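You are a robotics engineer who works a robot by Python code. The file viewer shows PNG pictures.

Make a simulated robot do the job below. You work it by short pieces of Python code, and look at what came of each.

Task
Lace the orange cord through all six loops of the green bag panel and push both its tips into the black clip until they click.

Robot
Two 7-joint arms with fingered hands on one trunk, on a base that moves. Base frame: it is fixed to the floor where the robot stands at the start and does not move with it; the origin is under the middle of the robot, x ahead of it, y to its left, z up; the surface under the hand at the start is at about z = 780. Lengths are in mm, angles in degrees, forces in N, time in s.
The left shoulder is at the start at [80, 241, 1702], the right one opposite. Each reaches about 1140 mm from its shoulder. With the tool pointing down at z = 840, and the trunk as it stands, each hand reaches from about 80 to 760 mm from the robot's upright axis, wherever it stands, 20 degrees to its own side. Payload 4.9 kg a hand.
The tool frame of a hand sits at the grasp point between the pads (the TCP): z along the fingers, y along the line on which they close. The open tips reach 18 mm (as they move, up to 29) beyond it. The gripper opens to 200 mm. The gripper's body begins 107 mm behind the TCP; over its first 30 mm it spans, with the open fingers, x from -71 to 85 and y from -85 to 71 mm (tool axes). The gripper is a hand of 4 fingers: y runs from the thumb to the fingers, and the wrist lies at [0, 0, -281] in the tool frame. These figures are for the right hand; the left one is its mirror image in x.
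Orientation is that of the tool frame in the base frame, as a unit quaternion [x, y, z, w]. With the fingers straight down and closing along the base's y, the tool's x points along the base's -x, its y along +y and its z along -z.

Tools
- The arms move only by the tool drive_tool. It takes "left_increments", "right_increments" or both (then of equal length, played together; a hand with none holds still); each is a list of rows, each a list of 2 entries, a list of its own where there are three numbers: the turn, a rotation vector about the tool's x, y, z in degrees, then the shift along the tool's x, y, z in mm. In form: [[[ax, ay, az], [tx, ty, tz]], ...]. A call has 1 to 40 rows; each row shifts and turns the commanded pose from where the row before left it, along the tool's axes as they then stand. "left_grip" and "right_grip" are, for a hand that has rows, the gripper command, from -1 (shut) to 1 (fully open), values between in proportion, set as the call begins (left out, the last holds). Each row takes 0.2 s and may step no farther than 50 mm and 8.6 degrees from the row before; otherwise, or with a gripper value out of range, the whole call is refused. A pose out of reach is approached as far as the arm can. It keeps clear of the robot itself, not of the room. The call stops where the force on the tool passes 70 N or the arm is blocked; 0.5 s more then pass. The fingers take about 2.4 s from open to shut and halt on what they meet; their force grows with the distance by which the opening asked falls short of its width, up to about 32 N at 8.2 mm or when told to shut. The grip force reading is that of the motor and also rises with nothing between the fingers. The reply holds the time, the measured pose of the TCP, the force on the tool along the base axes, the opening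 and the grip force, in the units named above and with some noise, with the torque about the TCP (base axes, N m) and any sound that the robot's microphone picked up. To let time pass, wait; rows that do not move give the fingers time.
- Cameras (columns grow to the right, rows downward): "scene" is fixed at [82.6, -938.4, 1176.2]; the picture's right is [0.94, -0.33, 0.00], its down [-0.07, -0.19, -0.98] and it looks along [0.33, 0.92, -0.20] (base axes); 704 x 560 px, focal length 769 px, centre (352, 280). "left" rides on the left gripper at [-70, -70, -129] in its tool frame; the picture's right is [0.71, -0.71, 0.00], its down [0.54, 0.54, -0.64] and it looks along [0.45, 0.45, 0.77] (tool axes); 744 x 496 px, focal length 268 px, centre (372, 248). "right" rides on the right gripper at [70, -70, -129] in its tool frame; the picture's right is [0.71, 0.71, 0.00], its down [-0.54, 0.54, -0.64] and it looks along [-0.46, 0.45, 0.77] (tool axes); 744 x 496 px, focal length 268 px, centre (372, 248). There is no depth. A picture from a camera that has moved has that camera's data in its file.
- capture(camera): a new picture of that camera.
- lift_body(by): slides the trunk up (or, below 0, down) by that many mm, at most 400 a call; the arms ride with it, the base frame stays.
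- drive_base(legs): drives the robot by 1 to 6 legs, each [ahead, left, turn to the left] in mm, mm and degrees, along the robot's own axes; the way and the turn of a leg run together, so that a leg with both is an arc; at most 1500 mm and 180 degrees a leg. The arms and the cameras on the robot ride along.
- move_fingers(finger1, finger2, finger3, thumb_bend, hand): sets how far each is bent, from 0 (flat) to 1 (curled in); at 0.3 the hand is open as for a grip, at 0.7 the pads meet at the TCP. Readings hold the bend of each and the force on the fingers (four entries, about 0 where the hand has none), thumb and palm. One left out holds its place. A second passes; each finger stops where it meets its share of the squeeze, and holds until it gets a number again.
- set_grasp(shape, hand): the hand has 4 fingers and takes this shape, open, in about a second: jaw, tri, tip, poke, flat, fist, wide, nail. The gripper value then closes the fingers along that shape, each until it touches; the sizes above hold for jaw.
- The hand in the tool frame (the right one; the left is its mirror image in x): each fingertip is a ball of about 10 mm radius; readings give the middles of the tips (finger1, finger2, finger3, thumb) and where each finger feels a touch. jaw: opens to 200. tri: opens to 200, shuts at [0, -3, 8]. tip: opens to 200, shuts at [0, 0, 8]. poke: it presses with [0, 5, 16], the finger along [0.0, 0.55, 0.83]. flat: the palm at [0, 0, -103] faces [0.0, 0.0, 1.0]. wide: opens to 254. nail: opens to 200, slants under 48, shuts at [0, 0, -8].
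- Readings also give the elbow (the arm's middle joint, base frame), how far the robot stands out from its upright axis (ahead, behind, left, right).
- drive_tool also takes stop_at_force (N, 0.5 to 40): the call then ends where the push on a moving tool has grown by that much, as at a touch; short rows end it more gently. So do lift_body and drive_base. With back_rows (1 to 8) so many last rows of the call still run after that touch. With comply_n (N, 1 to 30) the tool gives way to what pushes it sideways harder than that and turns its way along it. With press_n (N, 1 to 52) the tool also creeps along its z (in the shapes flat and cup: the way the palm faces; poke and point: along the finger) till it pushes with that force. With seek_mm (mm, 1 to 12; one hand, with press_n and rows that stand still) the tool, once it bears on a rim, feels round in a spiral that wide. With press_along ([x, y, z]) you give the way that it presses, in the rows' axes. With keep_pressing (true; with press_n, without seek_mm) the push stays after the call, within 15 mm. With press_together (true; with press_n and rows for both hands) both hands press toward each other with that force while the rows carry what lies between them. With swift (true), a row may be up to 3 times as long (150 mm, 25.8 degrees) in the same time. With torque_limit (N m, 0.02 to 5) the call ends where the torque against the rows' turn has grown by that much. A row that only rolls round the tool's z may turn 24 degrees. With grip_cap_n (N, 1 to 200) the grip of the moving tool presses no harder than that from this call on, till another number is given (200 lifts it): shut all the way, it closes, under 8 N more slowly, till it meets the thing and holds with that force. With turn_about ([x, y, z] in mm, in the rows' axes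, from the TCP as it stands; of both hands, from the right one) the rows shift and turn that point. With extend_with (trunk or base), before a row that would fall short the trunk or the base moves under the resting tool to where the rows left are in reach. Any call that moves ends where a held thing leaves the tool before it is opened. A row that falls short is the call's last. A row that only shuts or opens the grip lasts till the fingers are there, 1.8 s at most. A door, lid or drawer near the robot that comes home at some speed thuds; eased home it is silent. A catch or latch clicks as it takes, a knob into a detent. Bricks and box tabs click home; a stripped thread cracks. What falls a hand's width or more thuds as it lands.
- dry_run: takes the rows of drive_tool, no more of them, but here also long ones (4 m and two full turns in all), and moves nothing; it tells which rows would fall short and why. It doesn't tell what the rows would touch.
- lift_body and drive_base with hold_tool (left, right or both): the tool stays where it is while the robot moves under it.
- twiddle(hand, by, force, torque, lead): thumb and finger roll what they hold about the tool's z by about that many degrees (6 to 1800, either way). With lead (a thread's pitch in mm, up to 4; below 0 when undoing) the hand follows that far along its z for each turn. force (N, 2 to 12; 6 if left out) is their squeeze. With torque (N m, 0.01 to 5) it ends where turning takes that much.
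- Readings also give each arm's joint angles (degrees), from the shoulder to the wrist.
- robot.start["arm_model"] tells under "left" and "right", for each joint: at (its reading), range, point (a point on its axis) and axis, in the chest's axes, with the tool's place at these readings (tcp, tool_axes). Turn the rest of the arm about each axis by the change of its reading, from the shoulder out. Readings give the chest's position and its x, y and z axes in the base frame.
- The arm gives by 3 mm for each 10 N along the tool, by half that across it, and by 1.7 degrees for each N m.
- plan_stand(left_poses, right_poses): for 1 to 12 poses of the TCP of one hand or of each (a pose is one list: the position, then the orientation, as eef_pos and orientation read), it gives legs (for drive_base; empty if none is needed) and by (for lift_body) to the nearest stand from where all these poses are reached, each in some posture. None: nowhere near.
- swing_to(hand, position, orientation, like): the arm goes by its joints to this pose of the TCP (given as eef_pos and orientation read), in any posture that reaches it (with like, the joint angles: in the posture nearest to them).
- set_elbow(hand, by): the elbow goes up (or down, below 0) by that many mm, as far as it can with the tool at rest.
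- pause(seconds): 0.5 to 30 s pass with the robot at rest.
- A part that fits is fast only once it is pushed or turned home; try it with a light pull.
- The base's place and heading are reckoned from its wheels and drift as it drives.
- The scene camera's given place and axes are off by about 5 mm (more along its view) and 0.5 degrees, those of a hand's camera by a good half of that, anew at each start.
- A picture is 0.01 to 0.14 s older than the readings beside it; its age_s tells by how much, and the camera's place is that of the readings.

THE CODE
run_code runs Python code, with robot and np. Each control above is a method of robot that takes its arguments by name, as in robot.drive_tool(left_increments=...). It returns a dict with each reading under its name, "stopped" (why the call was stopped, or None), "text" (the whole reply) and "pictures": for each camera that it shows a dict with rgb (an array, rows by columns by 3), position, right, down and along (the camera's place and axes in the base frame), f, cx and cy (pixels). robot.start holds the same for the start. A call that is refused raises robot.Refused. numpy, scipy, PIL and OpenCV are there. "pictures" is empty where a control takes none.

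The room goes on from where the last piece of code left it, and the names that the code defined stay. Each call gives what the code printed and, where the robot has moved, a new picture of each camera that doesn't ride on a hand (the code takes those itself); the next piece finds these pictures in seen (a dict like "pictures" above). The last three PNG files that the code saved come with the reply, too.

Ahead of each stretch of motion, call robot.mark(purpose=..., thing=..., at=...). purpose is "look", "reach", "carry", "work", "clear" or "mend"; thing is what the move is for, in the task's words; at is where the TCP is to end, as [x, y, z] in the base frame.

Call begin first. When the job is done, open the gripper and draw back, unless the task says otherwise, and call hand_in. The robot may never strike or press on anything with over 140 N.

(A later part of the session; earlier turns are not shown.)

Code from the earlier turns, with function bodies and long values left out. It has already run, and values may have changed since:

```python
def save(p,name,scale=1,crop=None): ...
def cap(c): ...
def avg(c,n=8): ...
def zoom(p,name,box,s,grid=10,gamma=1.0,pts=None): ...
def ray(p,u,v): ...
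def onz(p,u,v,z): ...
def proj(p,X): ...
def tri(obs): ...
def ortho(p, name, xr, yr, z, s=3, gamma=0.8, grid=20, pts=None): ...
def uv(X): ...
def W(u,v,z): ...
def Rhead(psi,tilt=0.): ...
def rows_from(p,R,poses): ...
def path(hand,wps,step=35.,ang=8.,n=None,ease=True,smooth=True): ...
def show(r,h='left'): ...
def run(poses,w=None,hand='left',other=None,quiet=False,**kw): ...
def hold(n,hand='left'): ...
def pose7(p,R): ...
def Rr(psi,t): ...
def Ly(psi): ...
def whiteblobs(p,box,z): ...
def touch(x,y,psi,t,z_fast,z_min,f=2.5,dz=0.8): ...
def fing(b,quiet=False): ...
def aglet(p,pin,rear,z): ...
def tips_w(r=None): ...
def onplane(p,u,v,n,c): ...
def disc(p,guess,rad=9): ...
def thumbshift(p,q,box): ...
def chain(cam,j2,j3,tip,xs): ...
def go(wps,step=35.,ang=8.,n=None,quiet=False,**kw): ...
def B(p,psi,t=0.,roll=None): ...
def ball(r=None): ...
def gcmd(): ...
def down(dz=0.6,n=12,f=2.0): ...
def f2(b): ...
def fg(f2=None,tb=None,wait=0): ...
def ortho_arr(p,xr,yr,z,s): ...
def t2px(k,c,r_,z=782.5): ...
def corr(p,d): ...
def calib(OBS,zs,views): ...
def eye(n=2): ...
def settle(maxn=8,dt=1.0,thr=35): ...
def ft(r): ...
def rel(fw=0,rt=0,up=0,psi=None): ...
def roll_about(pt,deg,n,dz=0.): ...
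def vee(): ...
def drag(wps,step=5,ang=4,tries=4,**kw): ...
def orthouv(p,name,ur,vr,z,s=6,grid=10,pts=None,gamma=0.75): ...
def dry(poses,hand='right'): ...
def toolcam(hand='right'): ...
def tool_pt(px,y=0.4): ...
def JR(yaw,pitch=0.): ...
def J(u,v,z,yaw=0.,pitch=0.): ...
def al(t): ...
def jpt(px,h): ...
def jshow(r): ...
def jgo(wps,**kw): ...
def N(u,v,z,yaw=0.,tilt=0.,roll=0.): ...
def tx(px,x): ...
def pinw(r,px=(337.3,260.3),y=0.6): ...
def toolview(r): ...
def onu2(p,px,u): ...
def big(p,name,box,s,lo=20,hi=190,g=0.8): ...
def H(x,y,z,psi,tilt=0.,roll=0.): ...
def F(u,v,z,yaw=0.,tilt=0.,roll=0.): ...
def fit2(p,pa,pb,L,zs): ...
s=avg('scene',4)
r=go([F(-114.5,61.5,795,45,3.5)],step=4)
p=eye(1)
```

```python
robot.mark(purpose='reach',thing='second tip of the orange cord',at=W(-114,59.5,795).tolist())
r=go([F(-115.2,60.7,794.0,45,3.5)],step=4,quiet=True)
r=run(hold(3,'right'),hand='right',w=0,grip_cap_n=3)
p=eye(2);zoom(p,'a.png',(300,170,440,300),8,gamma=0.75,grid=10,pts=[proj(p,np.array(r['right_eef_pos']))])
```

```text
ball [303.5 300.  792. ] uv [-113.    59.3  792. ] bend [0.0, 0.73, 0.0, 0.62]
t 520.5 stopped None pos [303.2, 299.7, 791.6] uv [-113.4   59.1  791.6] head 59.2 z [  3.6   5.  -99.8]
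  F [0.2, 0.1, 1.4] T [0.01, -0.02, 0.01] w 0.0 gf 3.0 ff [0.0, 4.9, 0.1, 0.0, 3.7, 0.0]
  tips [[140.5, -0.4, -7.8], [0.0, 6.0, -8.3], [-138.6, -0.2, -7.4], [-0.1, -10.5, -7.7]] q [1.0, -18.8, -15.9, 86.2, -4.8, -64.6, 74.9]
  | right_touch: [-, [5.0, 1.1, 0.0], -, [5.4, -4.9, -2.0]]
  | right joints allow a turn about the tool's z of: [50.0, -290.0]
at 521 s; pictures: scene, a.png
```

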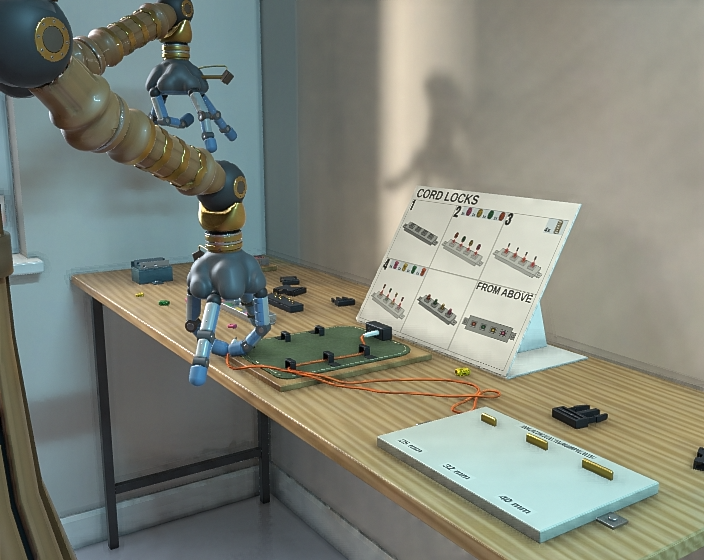

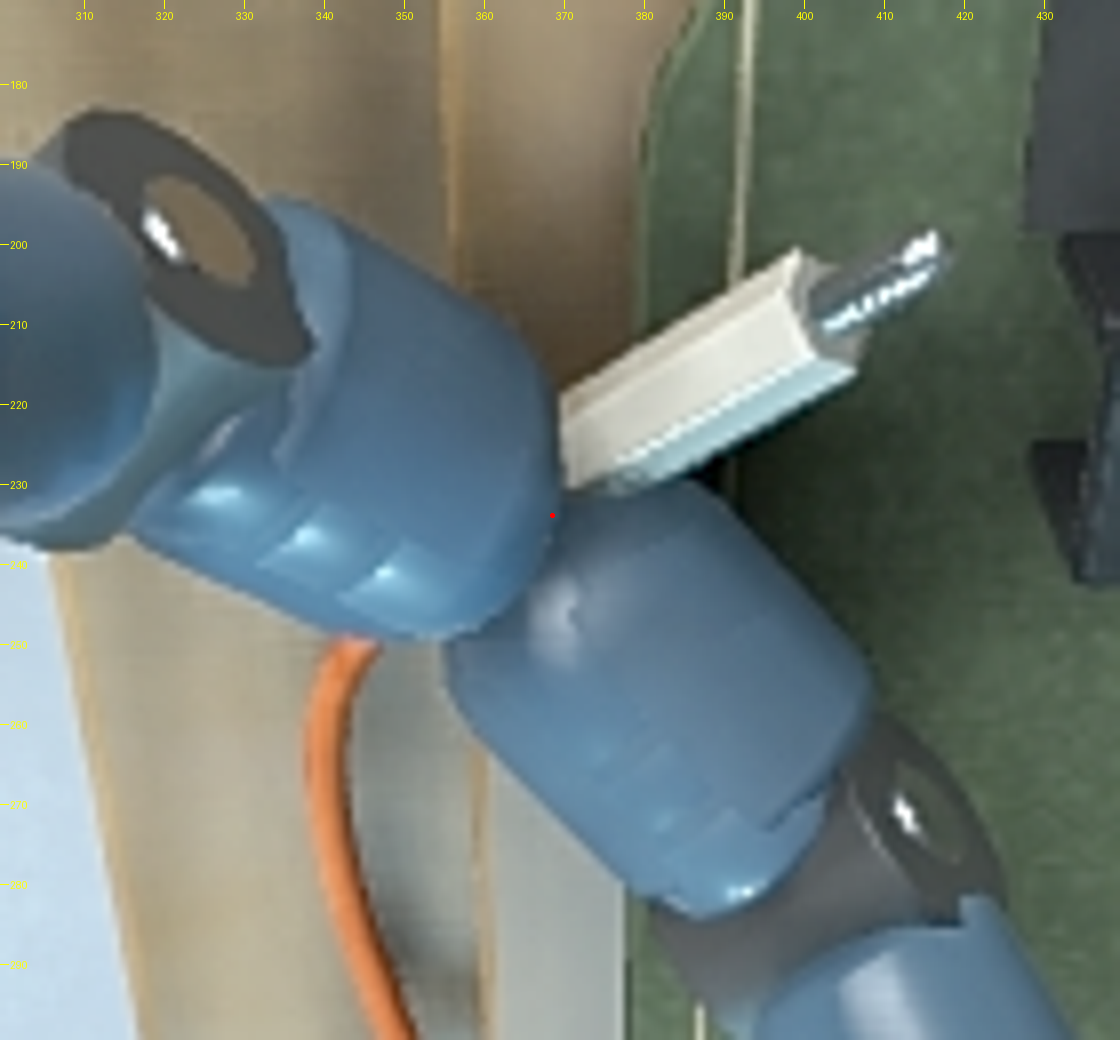

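```python
for y in [-6,-4,-2,0,2]:
    a,b=tool_pt((402.5,208),y),tool_pt((417.5,201),y);print(y,a,b,np.linalg.norm(a-b))
s=avg('scene',8);zoom(s,'c.png',(200,320,280,380),14,gamma=0.8)
p=eye(4);zoom(p,'a.png',(355,185,430,245),14,gamma=0.75,grid=5)
```

```text
-6 [ 31.6  -6.  -11. ] [ 40.5  -6.  -14.9] 9.716995420396161
-4 [30.4 -4.  -7.3] [ 39.6  -4.  -11.3] 10.031948963187565
-2 [29.2 -2.  -3.5] [38.6 -2.  -7.7] 10.295630140987003
0 [27.9  0.   0.2] [37.7  0.  -4.1] 10.701868995647446
2 [26.7  2.   3.9] [36.7  2.  -0.5] 10.925200226998134
at 521 s; pictures: c.png, a.png
```

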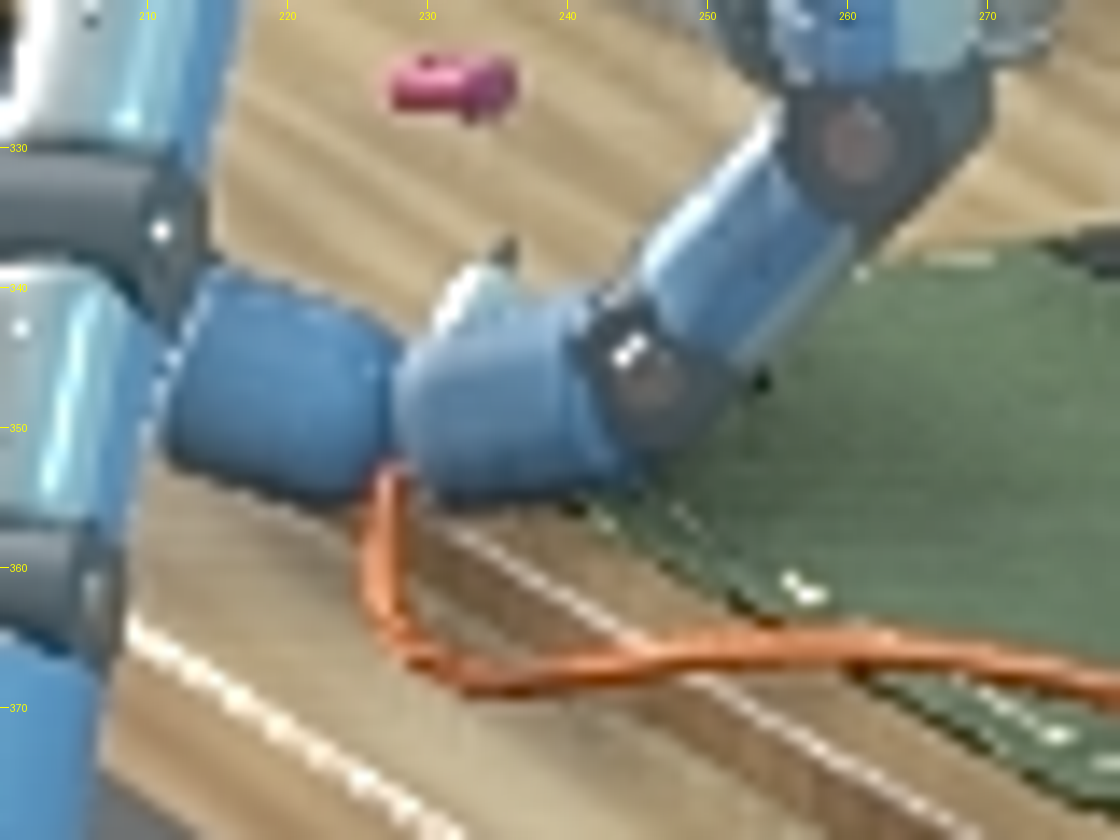

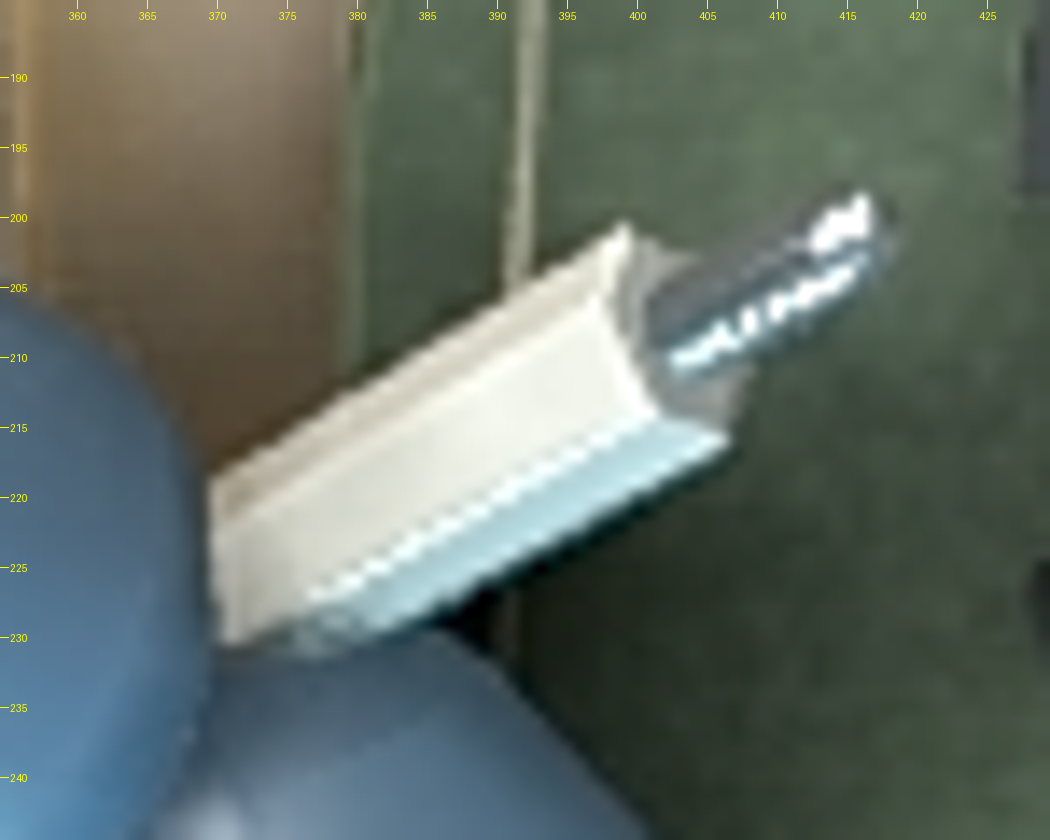

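```python
robot.mark(purpose='mend',thing='second tip of the orange cord',at=W(-104,69,795).tolist())
r=go([F(-112,63.5,797.5,45,3.5),F(-105,70.3,797.5,45,3.5),F(-104.5,70.8,795,45,3.5)],step=3.5)
p=eye(1);zoom(p,'c.png',(320,160,460,290),8,gamma=0.75,grid=10)
r=run(hold(1,'right'),hand='right',w=9,quiet=True);ft(r)
p=eye(1);zoom(p,'a.png',(320,160,460,290),8,gamma=0.75,grid=10,pts=[proj(p,np.array(r['right_eef_pos']))])
orthouv(p,'b.png',(-140,-55),(25,110),795.5,s=10,pts=[r['right_eef_pos']])
```

```text
t 522.2 stopped None pos [310.8, 311.9, 793.6] uv [-103.    69.1  793.6] head 59.4 z [  3.3   4.7 -99.8]
  F [-0.1, -0.4, 1.1] T [0.01, -0.02, 0.0] w 0.0 gf 2.9 ff [0.0, 3.2, 0.0, 0.1, 3.6, 0.0]
  tips [[132.0, -0.3, -2.3], [0.0, 6.0, -8.3], [-131.7, -0.3, -3.7], [-0.1, -10.5, -7.7]] q [1.0, -17.1, -17.0, 85.1, -4.7, -65.3, 76.0]
  | right_touch: [-, [5.2, -0.3, -0.1], -, [4.5, -4.8, -2.0]]
  | right joints allow a turn about the tool's z of: [60.0, -270.0]
  ball [310.8 311.9 793.6] uv [-103.    69.1  793.6] bend [0.15, 0.76, 0.15, 0.64]
523.0 None nail [0.0, 0.73, 0.0, 0.63] [[146.5, -0.4, -12.6], [0.0, 13.7, -8.0], [-145.2, 0.6, -13.0], [0.0, -15.2, -8.7]] [0.0, 0.1, 0.0, 0.0, 0.0, 0.0] 9.6
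at 523 s; pictures: scene, c.png, a.png, b.png
```

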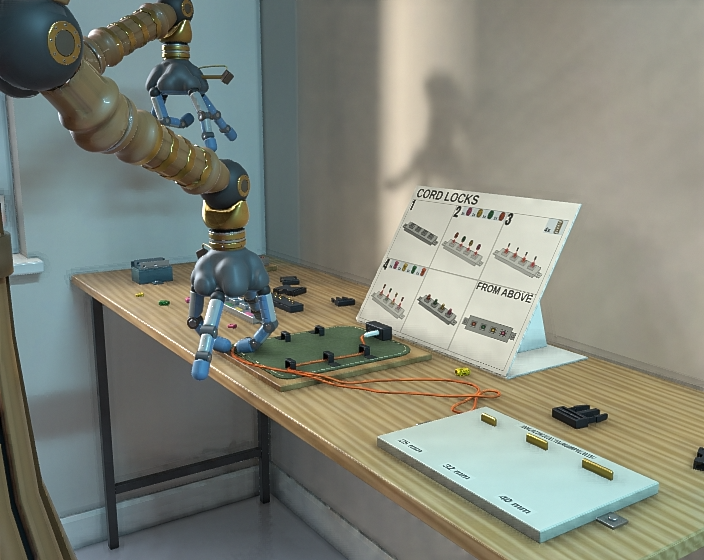

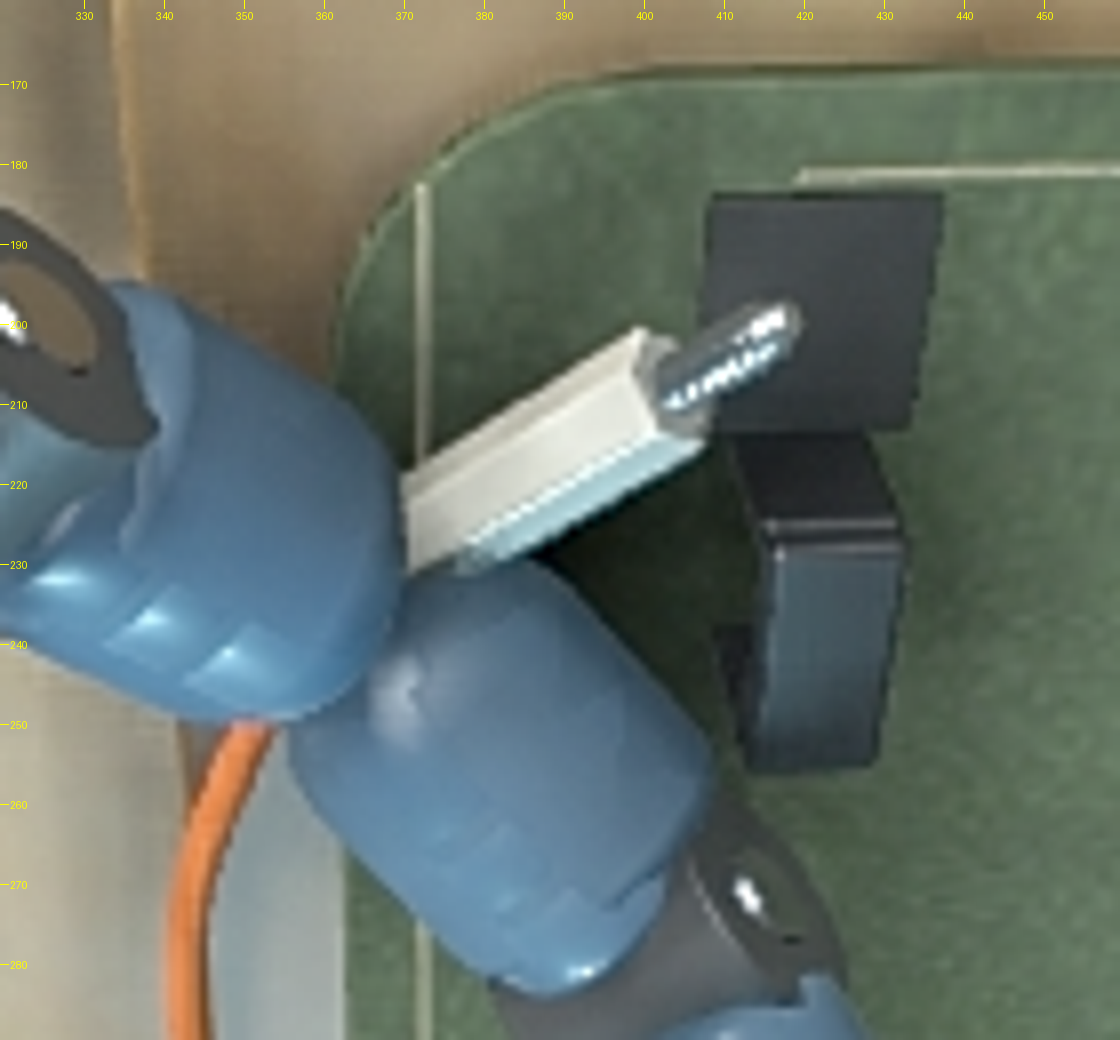

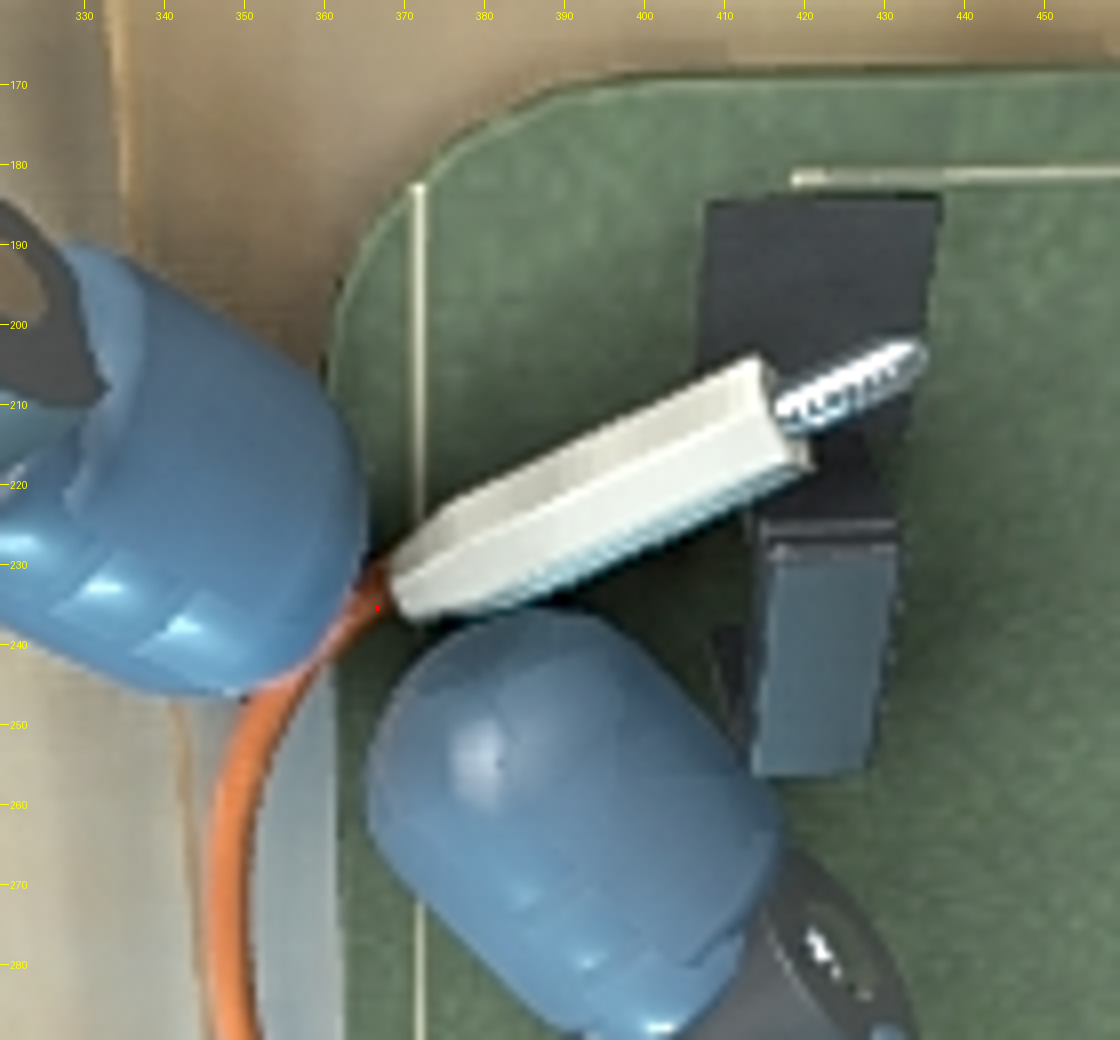

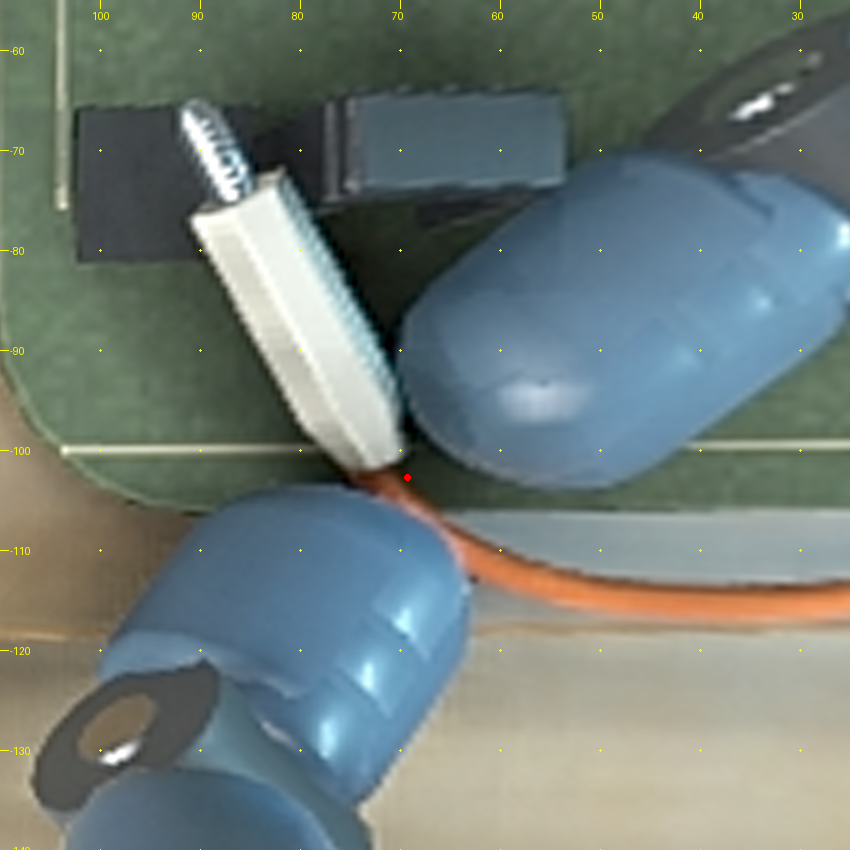

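```python
robot.mark(purpose='reach',thing='second tip of the orange cord',at=W(-99.5,74,795).tolist())
r=go([F(-100.8,75.6,795,29,3.5)],step=3,ang=4,w=10)
p=eye(1);orthouv(p,'b.png',(-140,-55),(25,110),795.5,s=10,pts=[r['right_eef_pos']])
r=run(hold(3,'right'),hand='right',w=0,grip_cap_n=3)
p=eye(2);zoom(p,'a.png',(320,160,460,290),8,gamma=0.75,grid=10,pts=[proj(p,np.array(r['right_eef_pos']))])
s=avg('scene',6);zoom(s,'c.png',(200,320,280,380),14,gamma=0.8)
```

```text
t 524.5 stopped None pos [312.6, 316.9, 794.6] uv [-100.    73.5  794.6] head 43.4 z [  4.5   3.7 -99.8]
  F [0.8, 0.0, 1.0] T [0.0, -0.01, 0.04] w 10.1 gf 0.0 ff [0.0, 0.8, 0.0, 0.1, 0.0, 0.0]
  tips [[146.5, -0.4, -12.6], [0.5, 15.1, -8.0], [-145.2, 0.6, -13.0], [-0.6, -14.0, -7.8]] q [2.7, -16.6, -19.2, 84.5, -6.2, -65.3, 92.8]
  | right_touch: [-, [-5.3, 9.6, 1.6], -, -]
  | right joints allow a turn about the tool's z of: [50.0, -310.0]
  ball [312.6 316.9 794.6] uv [-100.    73.5  794.6] bend [0.0, 0.73, 0.0, 0.63]
t 526.0 stopped None pos [313.0, 316.5, 796.1] uv [-99.7  73.  796.1] head 43.4 z [  4.5   3.7 -99.8]
  F [-0.4, -0.8, 4.1] T [-0.03, 0.02, -0.02] w 0.0 gf 2.6 ff [0.0, 2.9, 0.0, 0.0, 3.4, 0.1]
  tips [[139.6, -0.6, -8.3], [0.3, 8.4, -6.7], [-137.7, 0.1, -7.7], [1.0, -6.9, -6.6]] q [2.7, -16.6, -19.1, 84.6, -6.1, -65.5, 92.7]
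  | right_touch: [-, [-0.7, 1.8, 0.8], -, [-0.8, -1.0, 1.4]]
  | right joints allow a turn about the tool's z of: [50.0, -310.0]
at 526 s; pictures: scene, b.png, a.png, c.png
```

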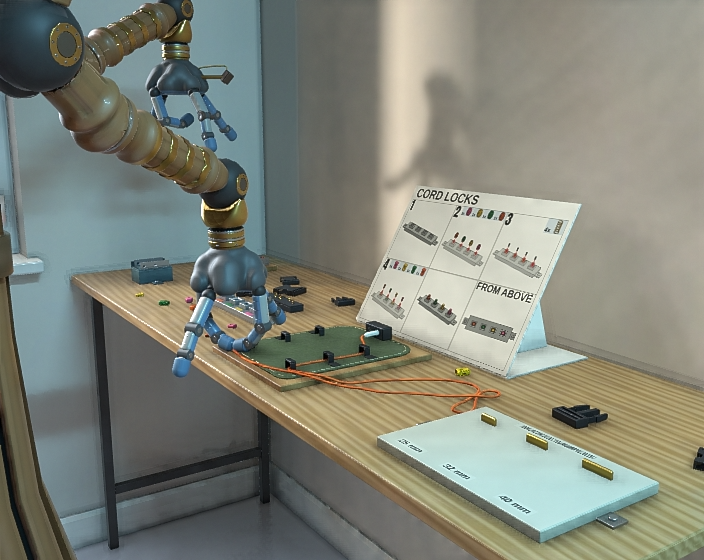

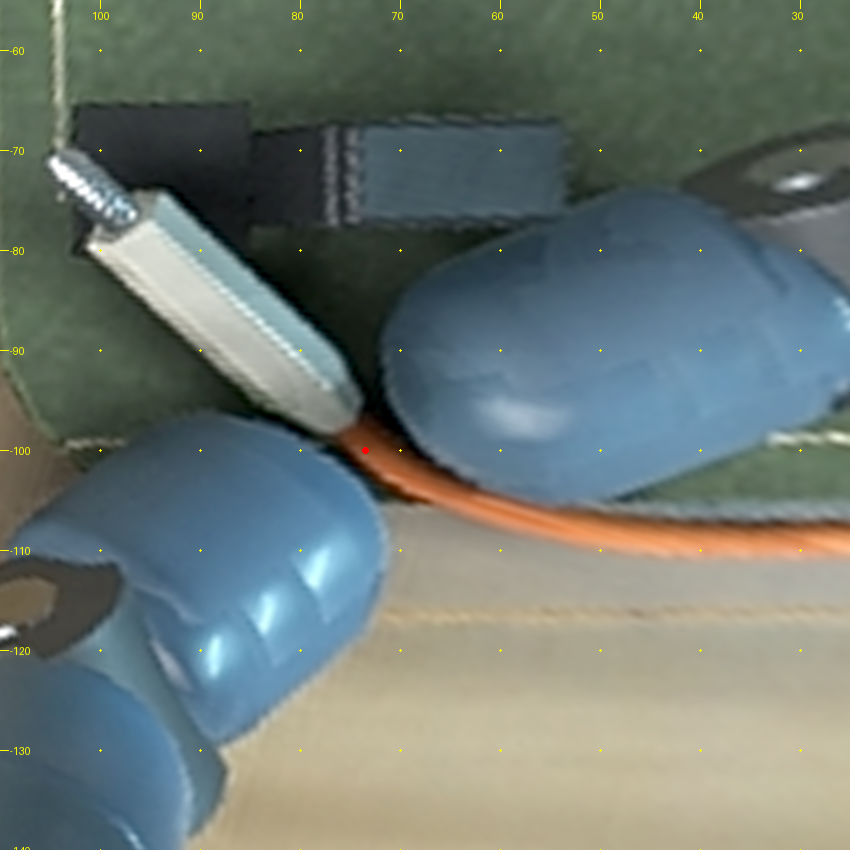

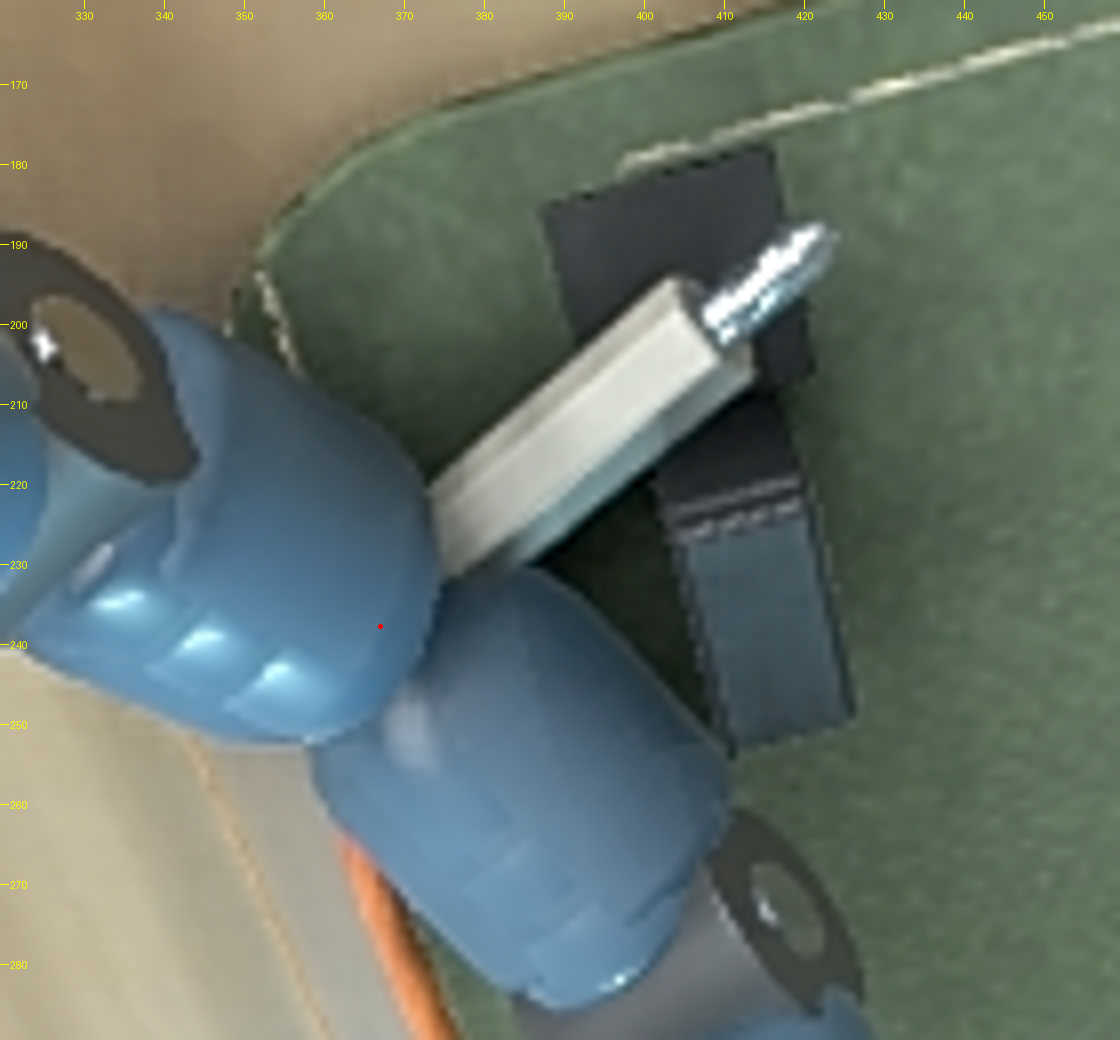

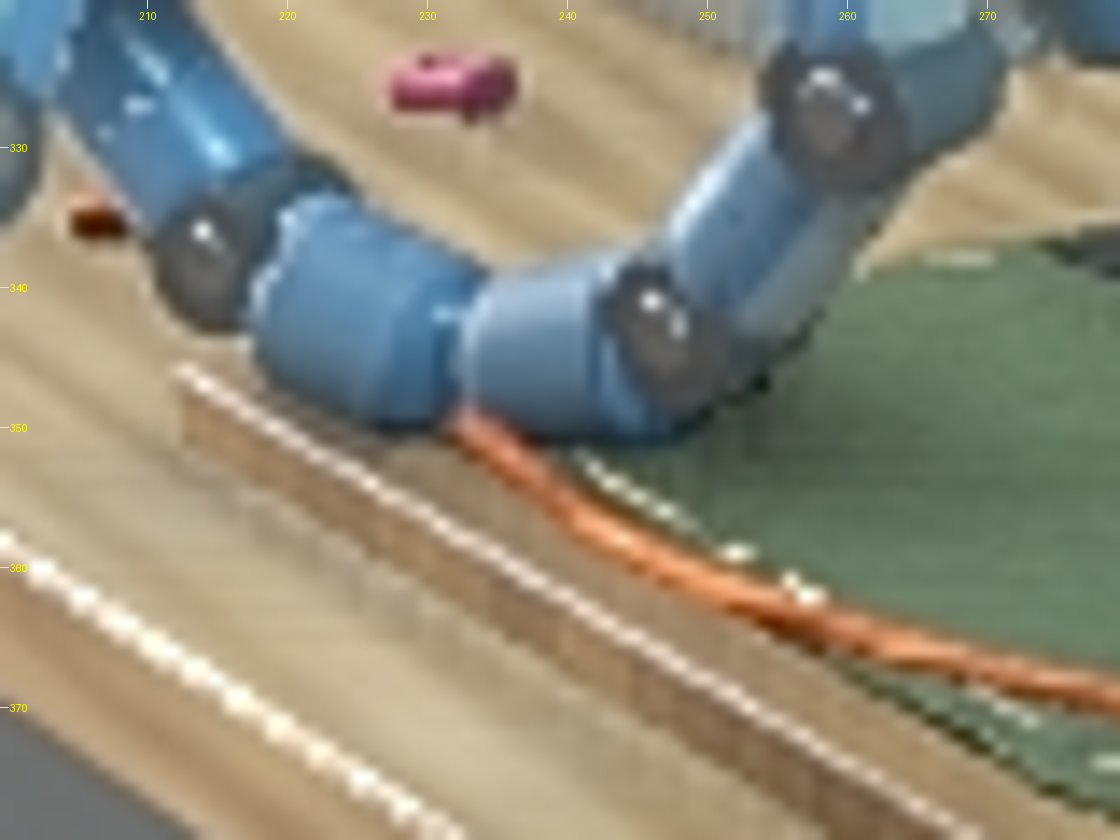

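```python
robot.mark(purpose='carry',thing='second tip to the first left loop',at=W(-122,66,797).tolist())
r=go([F(-105,73.3,796.8,29,4),F(-116,67,796.8,27,4.5)],step=3,ang=4)
p=eye(2);zoom(p,'a.png',(320,150,460,280),8,gamma=0.75,grid=10,pts=[proj(p,np.array(r['right_eef_pos']))])
orthouv(p,'b.png',(-140,-55),(25,110),796,s=10,pts=[r['right_eef_pos']])
```

```text
t 527.9 stopped None pos [300.2, 305.4, 796.3] uv [-114.9   65.4  796.3] head 41.4 z [  5.4   4.8 -99.7]
  F [-0.1, 0.9, 0.3] T [-0.05, 0.0, 0.02] w 0.0 gf 2.7 ff [0.0, 1.3, 0.1, 0.1, 1.5, 0.1]
  tips [[137.0, -0.2, -5.8], [0.3, 8.4, -6.7], [-131.6, 0.1, -1.6], [1.0, -6.9, -6.6]] q [3.2, -19.5, -18.3, 86.7, -6.8, -63.9, 93.7]
  | right_touch: [-, [5.9, 1.8, -1.3], -, [4.5, -0.4, -0.5]]
  | right joints allow a turn about the tool's z of: [30.0, -310.0]
  ball [300.2 305.4 796.3] uv [-114.9   65.4  796.3] bend [0.08, 0.75, 0.15, 0.66]
at 528 s; pictures: scene, a.png, b.png
```

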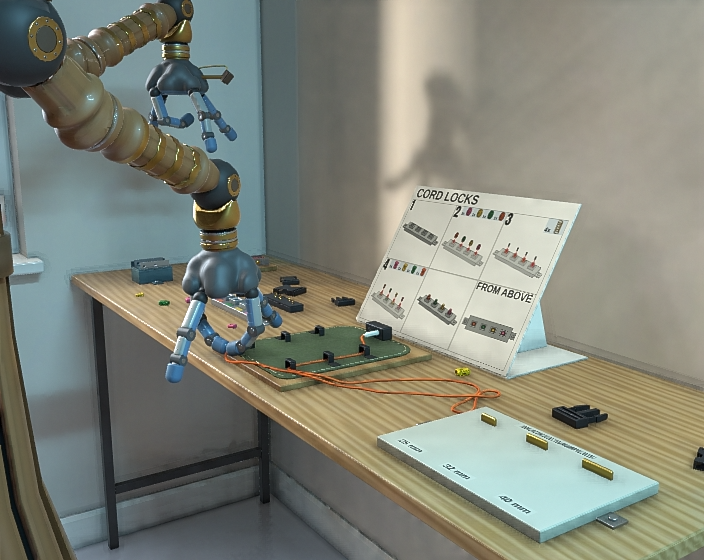

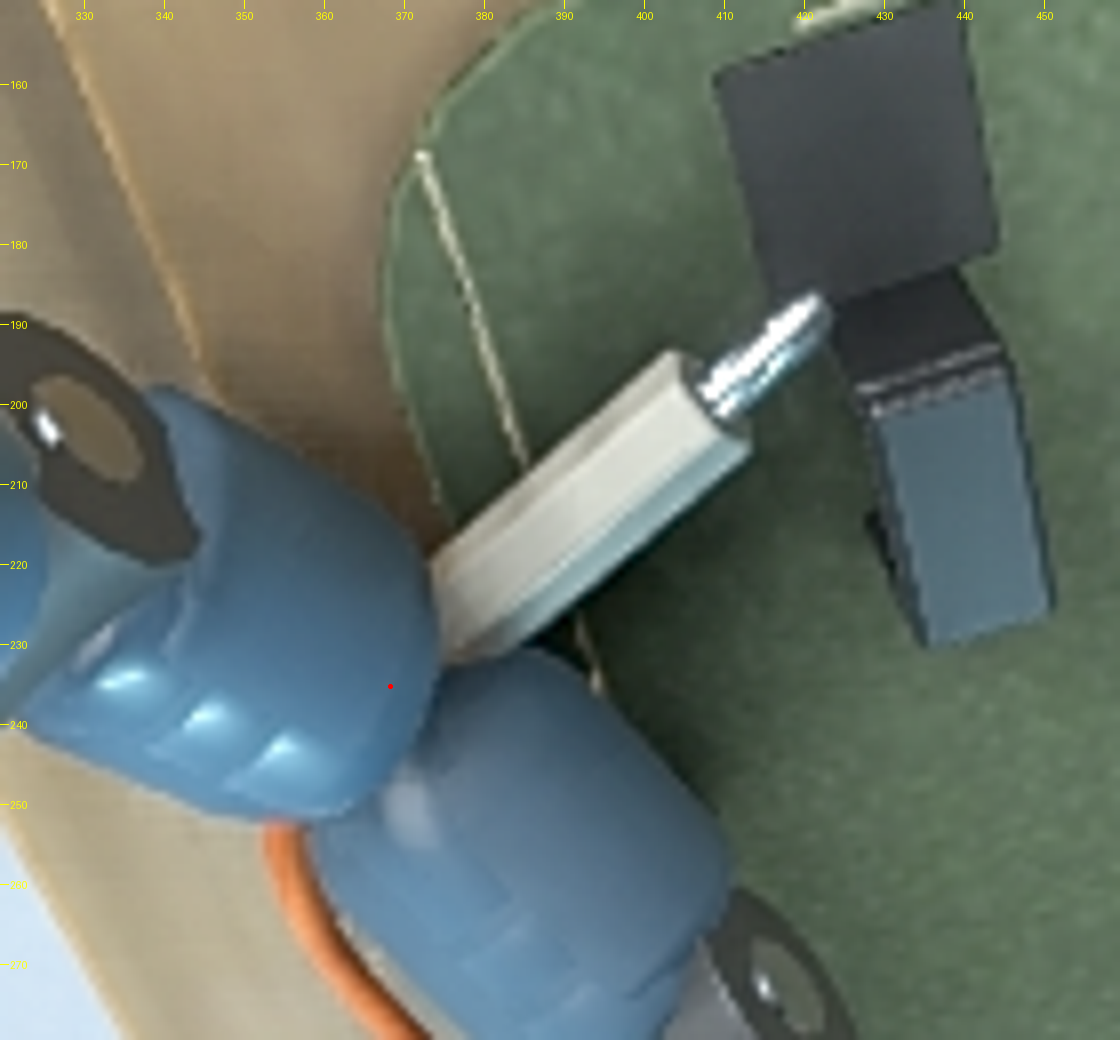

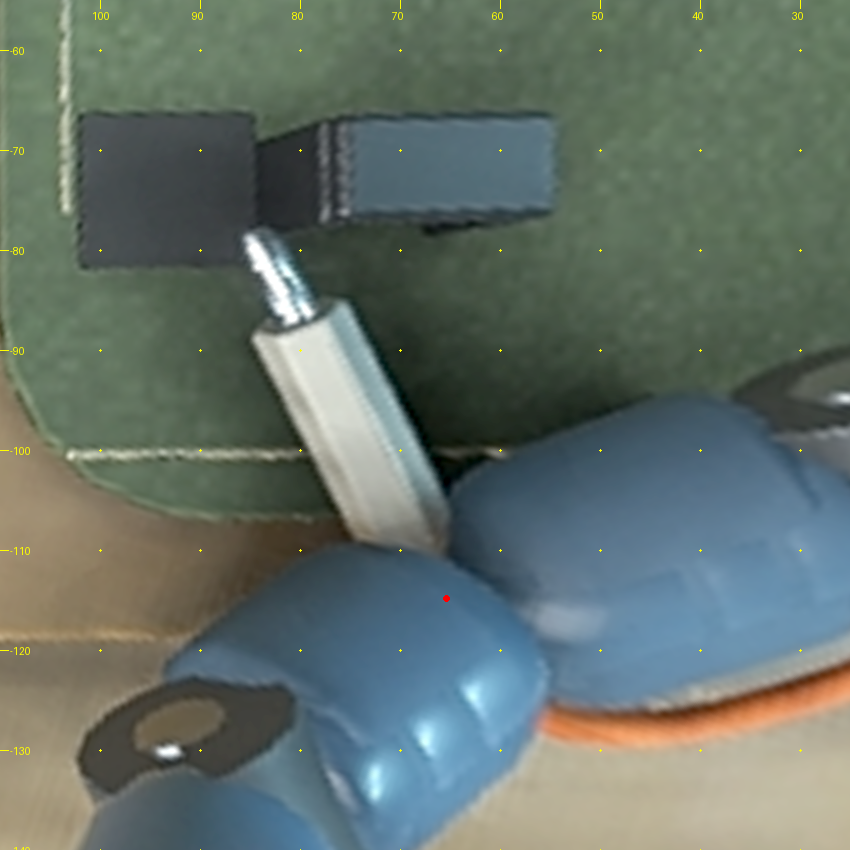

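```python
r=go([F(-119.5,66,796.8,25,4.5),F(-122,66.8,796.8,14,4.2)],step=3,ang=4,quiet=True)
p=eye(1);orthouv(p,'a.png',(-140,-55),(25,110),796.5,s=10,pts=[r['right_eef_pos']]);print(r['right_finger forces'])
```

```text
ball [294.5 304.  796.1] uv [-120.7   65.4  796.1] bend [0.08, 0.75, 0.15, 0.66]
[0.1, 1.2, 0.0, 0.0, 1.4, 0.0]
at 529 s; pictures: scene, a.png
```

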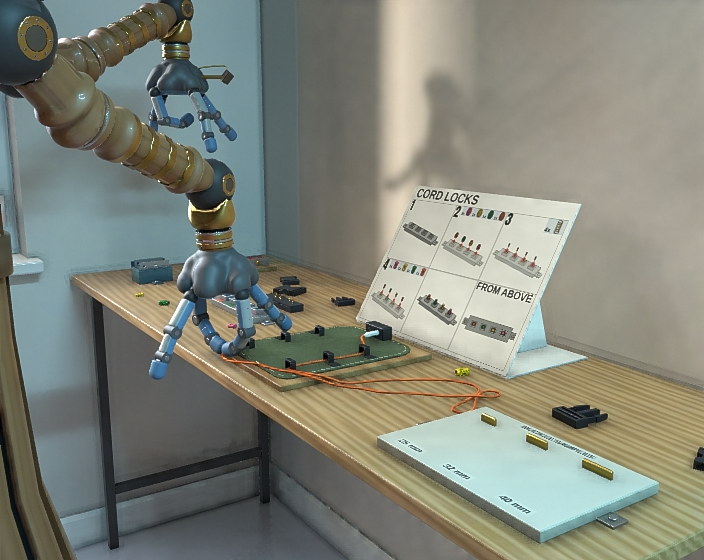

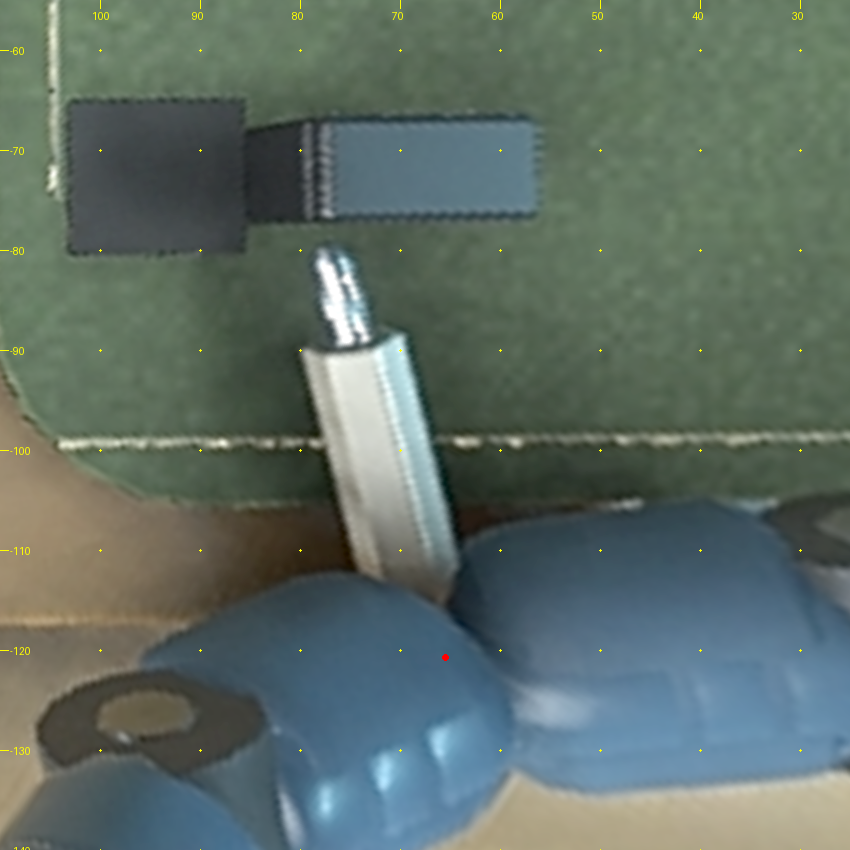

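```python
robot.mark(purpose='work',thing='second tip through the first left loop',at=W(-87,74.5,796.5).tolist())
r=go([F(-110.5,71.2,796.8,8,4.2),F(-99,74.3,796.8,2,4.2),F(-86.5,75.3,796.8,0,4.2)],step=4,ang=3,stop_at_force=3.5)
p=eye(2);orthouv(p,'a.png',(-120,-30),(30,115),796.5,s=10,pts=[r['right_eef_pos']]);save(p,'b.png',2)
```

```text
t 531.0 stopped stopped in row 6 (right hand): the force on the tool changed by as much as was asked; the commanded pose now lies on the row's line, as far along as the tool got pos [305.4, 310.9, 796.3] uv [-108.5   69.4  796.3] head 20.7 z [  6.2   2.8 -99.8]
  F [-0.3, -0.2, -0.3] T [-0.06, 0.02, 0.04] w 0.0 gf 3.4 ff [0.0, 2.7, 0.1, 0.0, 2.1, 0.0]
  tips [[137.0, -0.2, -5.8], [-0.8, 8.4, -7.8], [-131.6, 0.1, -1.6], [1.0, -6.9, -6.6]] q [9.3, -18.8, -23.1, 85.6, -9.4, -64.6, 113.8]
  | right_touch: [-, [3.1, 2.3, -0.4], -, [3.0, -0.5, -0.7]]
  | right joints allow a turn about the tool's z of: [10.0, -330.0]
  | stopped in row 6 (right hand): the force on the tool changed by as much as was asked; the commanded pose now lies on the row's line, as far along as the tool got
  ball [305.4 310.9 796.3] uv [-108.5   69.4  796.3] bend [0.08, 0.75, 0.15, 0.66]
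at 531 s; pictures: scene, a.png, b.png
```

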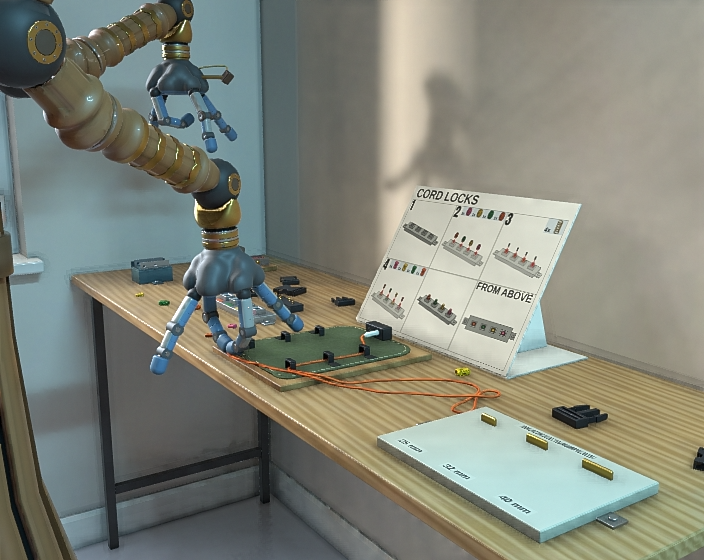

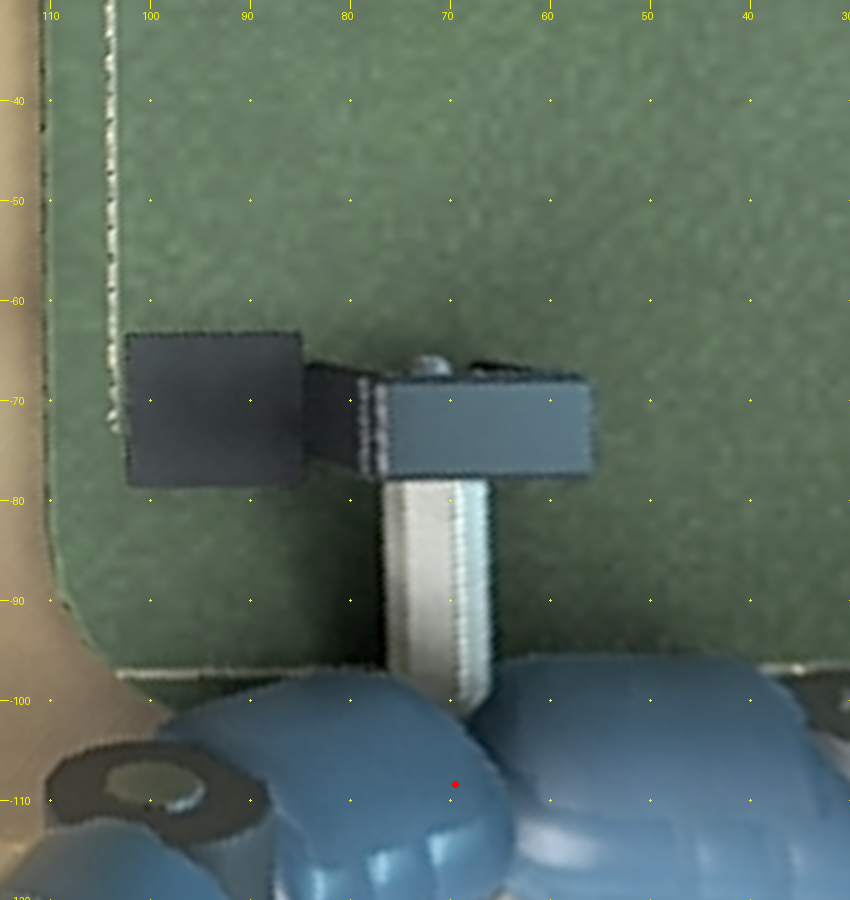

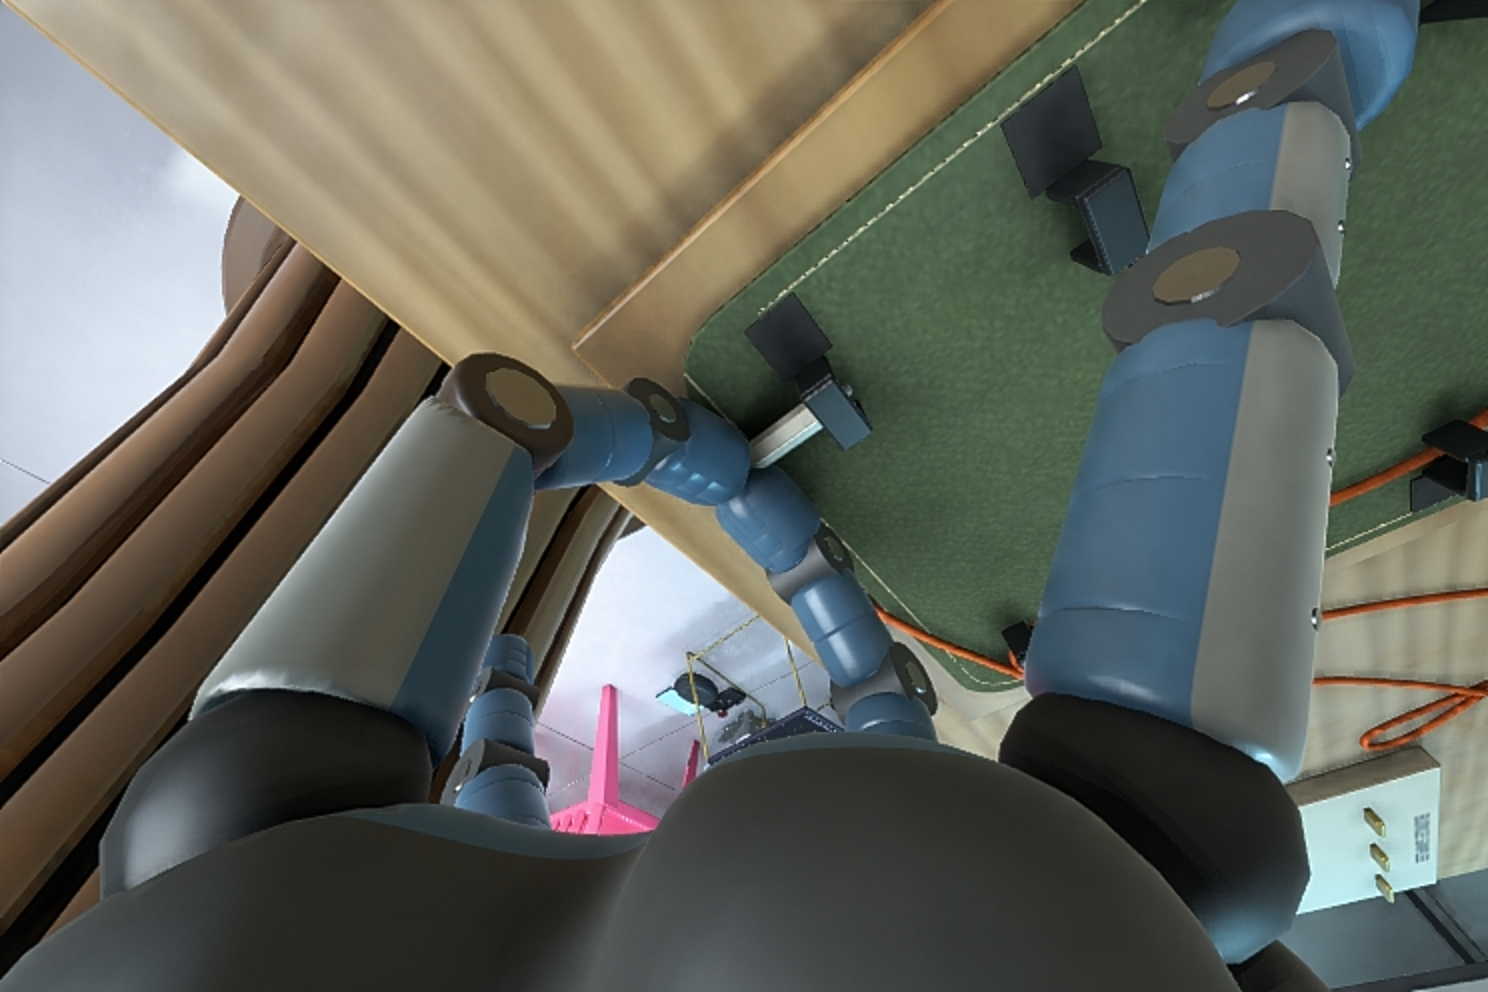

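```python
r=go([F(-109.5,73.8,796.8,6,4.2),F(-99,74.8,796.8,4,4.2),F(-86,75.3,796.8,0,4.2)],step=4,ang=3,stop_at_force=3.5)
p=eye(2);orthouv(p,'a.png',(-120,-30),(30,115),796.5,s=10,pts=[r['right_eef_pos']])
```

```text
t 532.4 stopped stopped in row 5 (right hand): the force on the tool changed by as much as was asked; the commanded pose now lies on the row's line, as far along as the tool got pos [304.0, 315.4, 796.8] uv [-108.7   74.1  796.8] head 18.7 z [  7.5   2.2 -99.7]
  F [-0.5, 0.6, -0.2] T [0.01, 0.01, 0.01] w 0.0 gf 2.9 ff [0.0, 3.4, 0.0, 0.1, 2.8, 0.0]
  tips [[137.0, -0.2, -5.8], [-1.5, 9.1, -7.2], [-131.6, 0.1, -1.6], [1.0, -6.9, -6.6]] q [9.8, -18.9, -24.3, 85.5, -10.6, -64.2, 117.0]
  | right_touch: [-, [2.7, 2.7, -0.2], -, [4.2, -1.2, -0.2]]
  | right joints allow a turn about the tool's z of: [10.0, -330.0]
  | stopped in row 5 (right hand): the force on the tool changed by as much as was asked; the commanded pose now lies on the row's line, as far along as the tool got
  ball [304.  315.4 796.8] uv [-108.7   74.1  796.8] bend [0.08, 0.75, 0.15, 0.66]
at 532 s; pictures: scene, a.png
```

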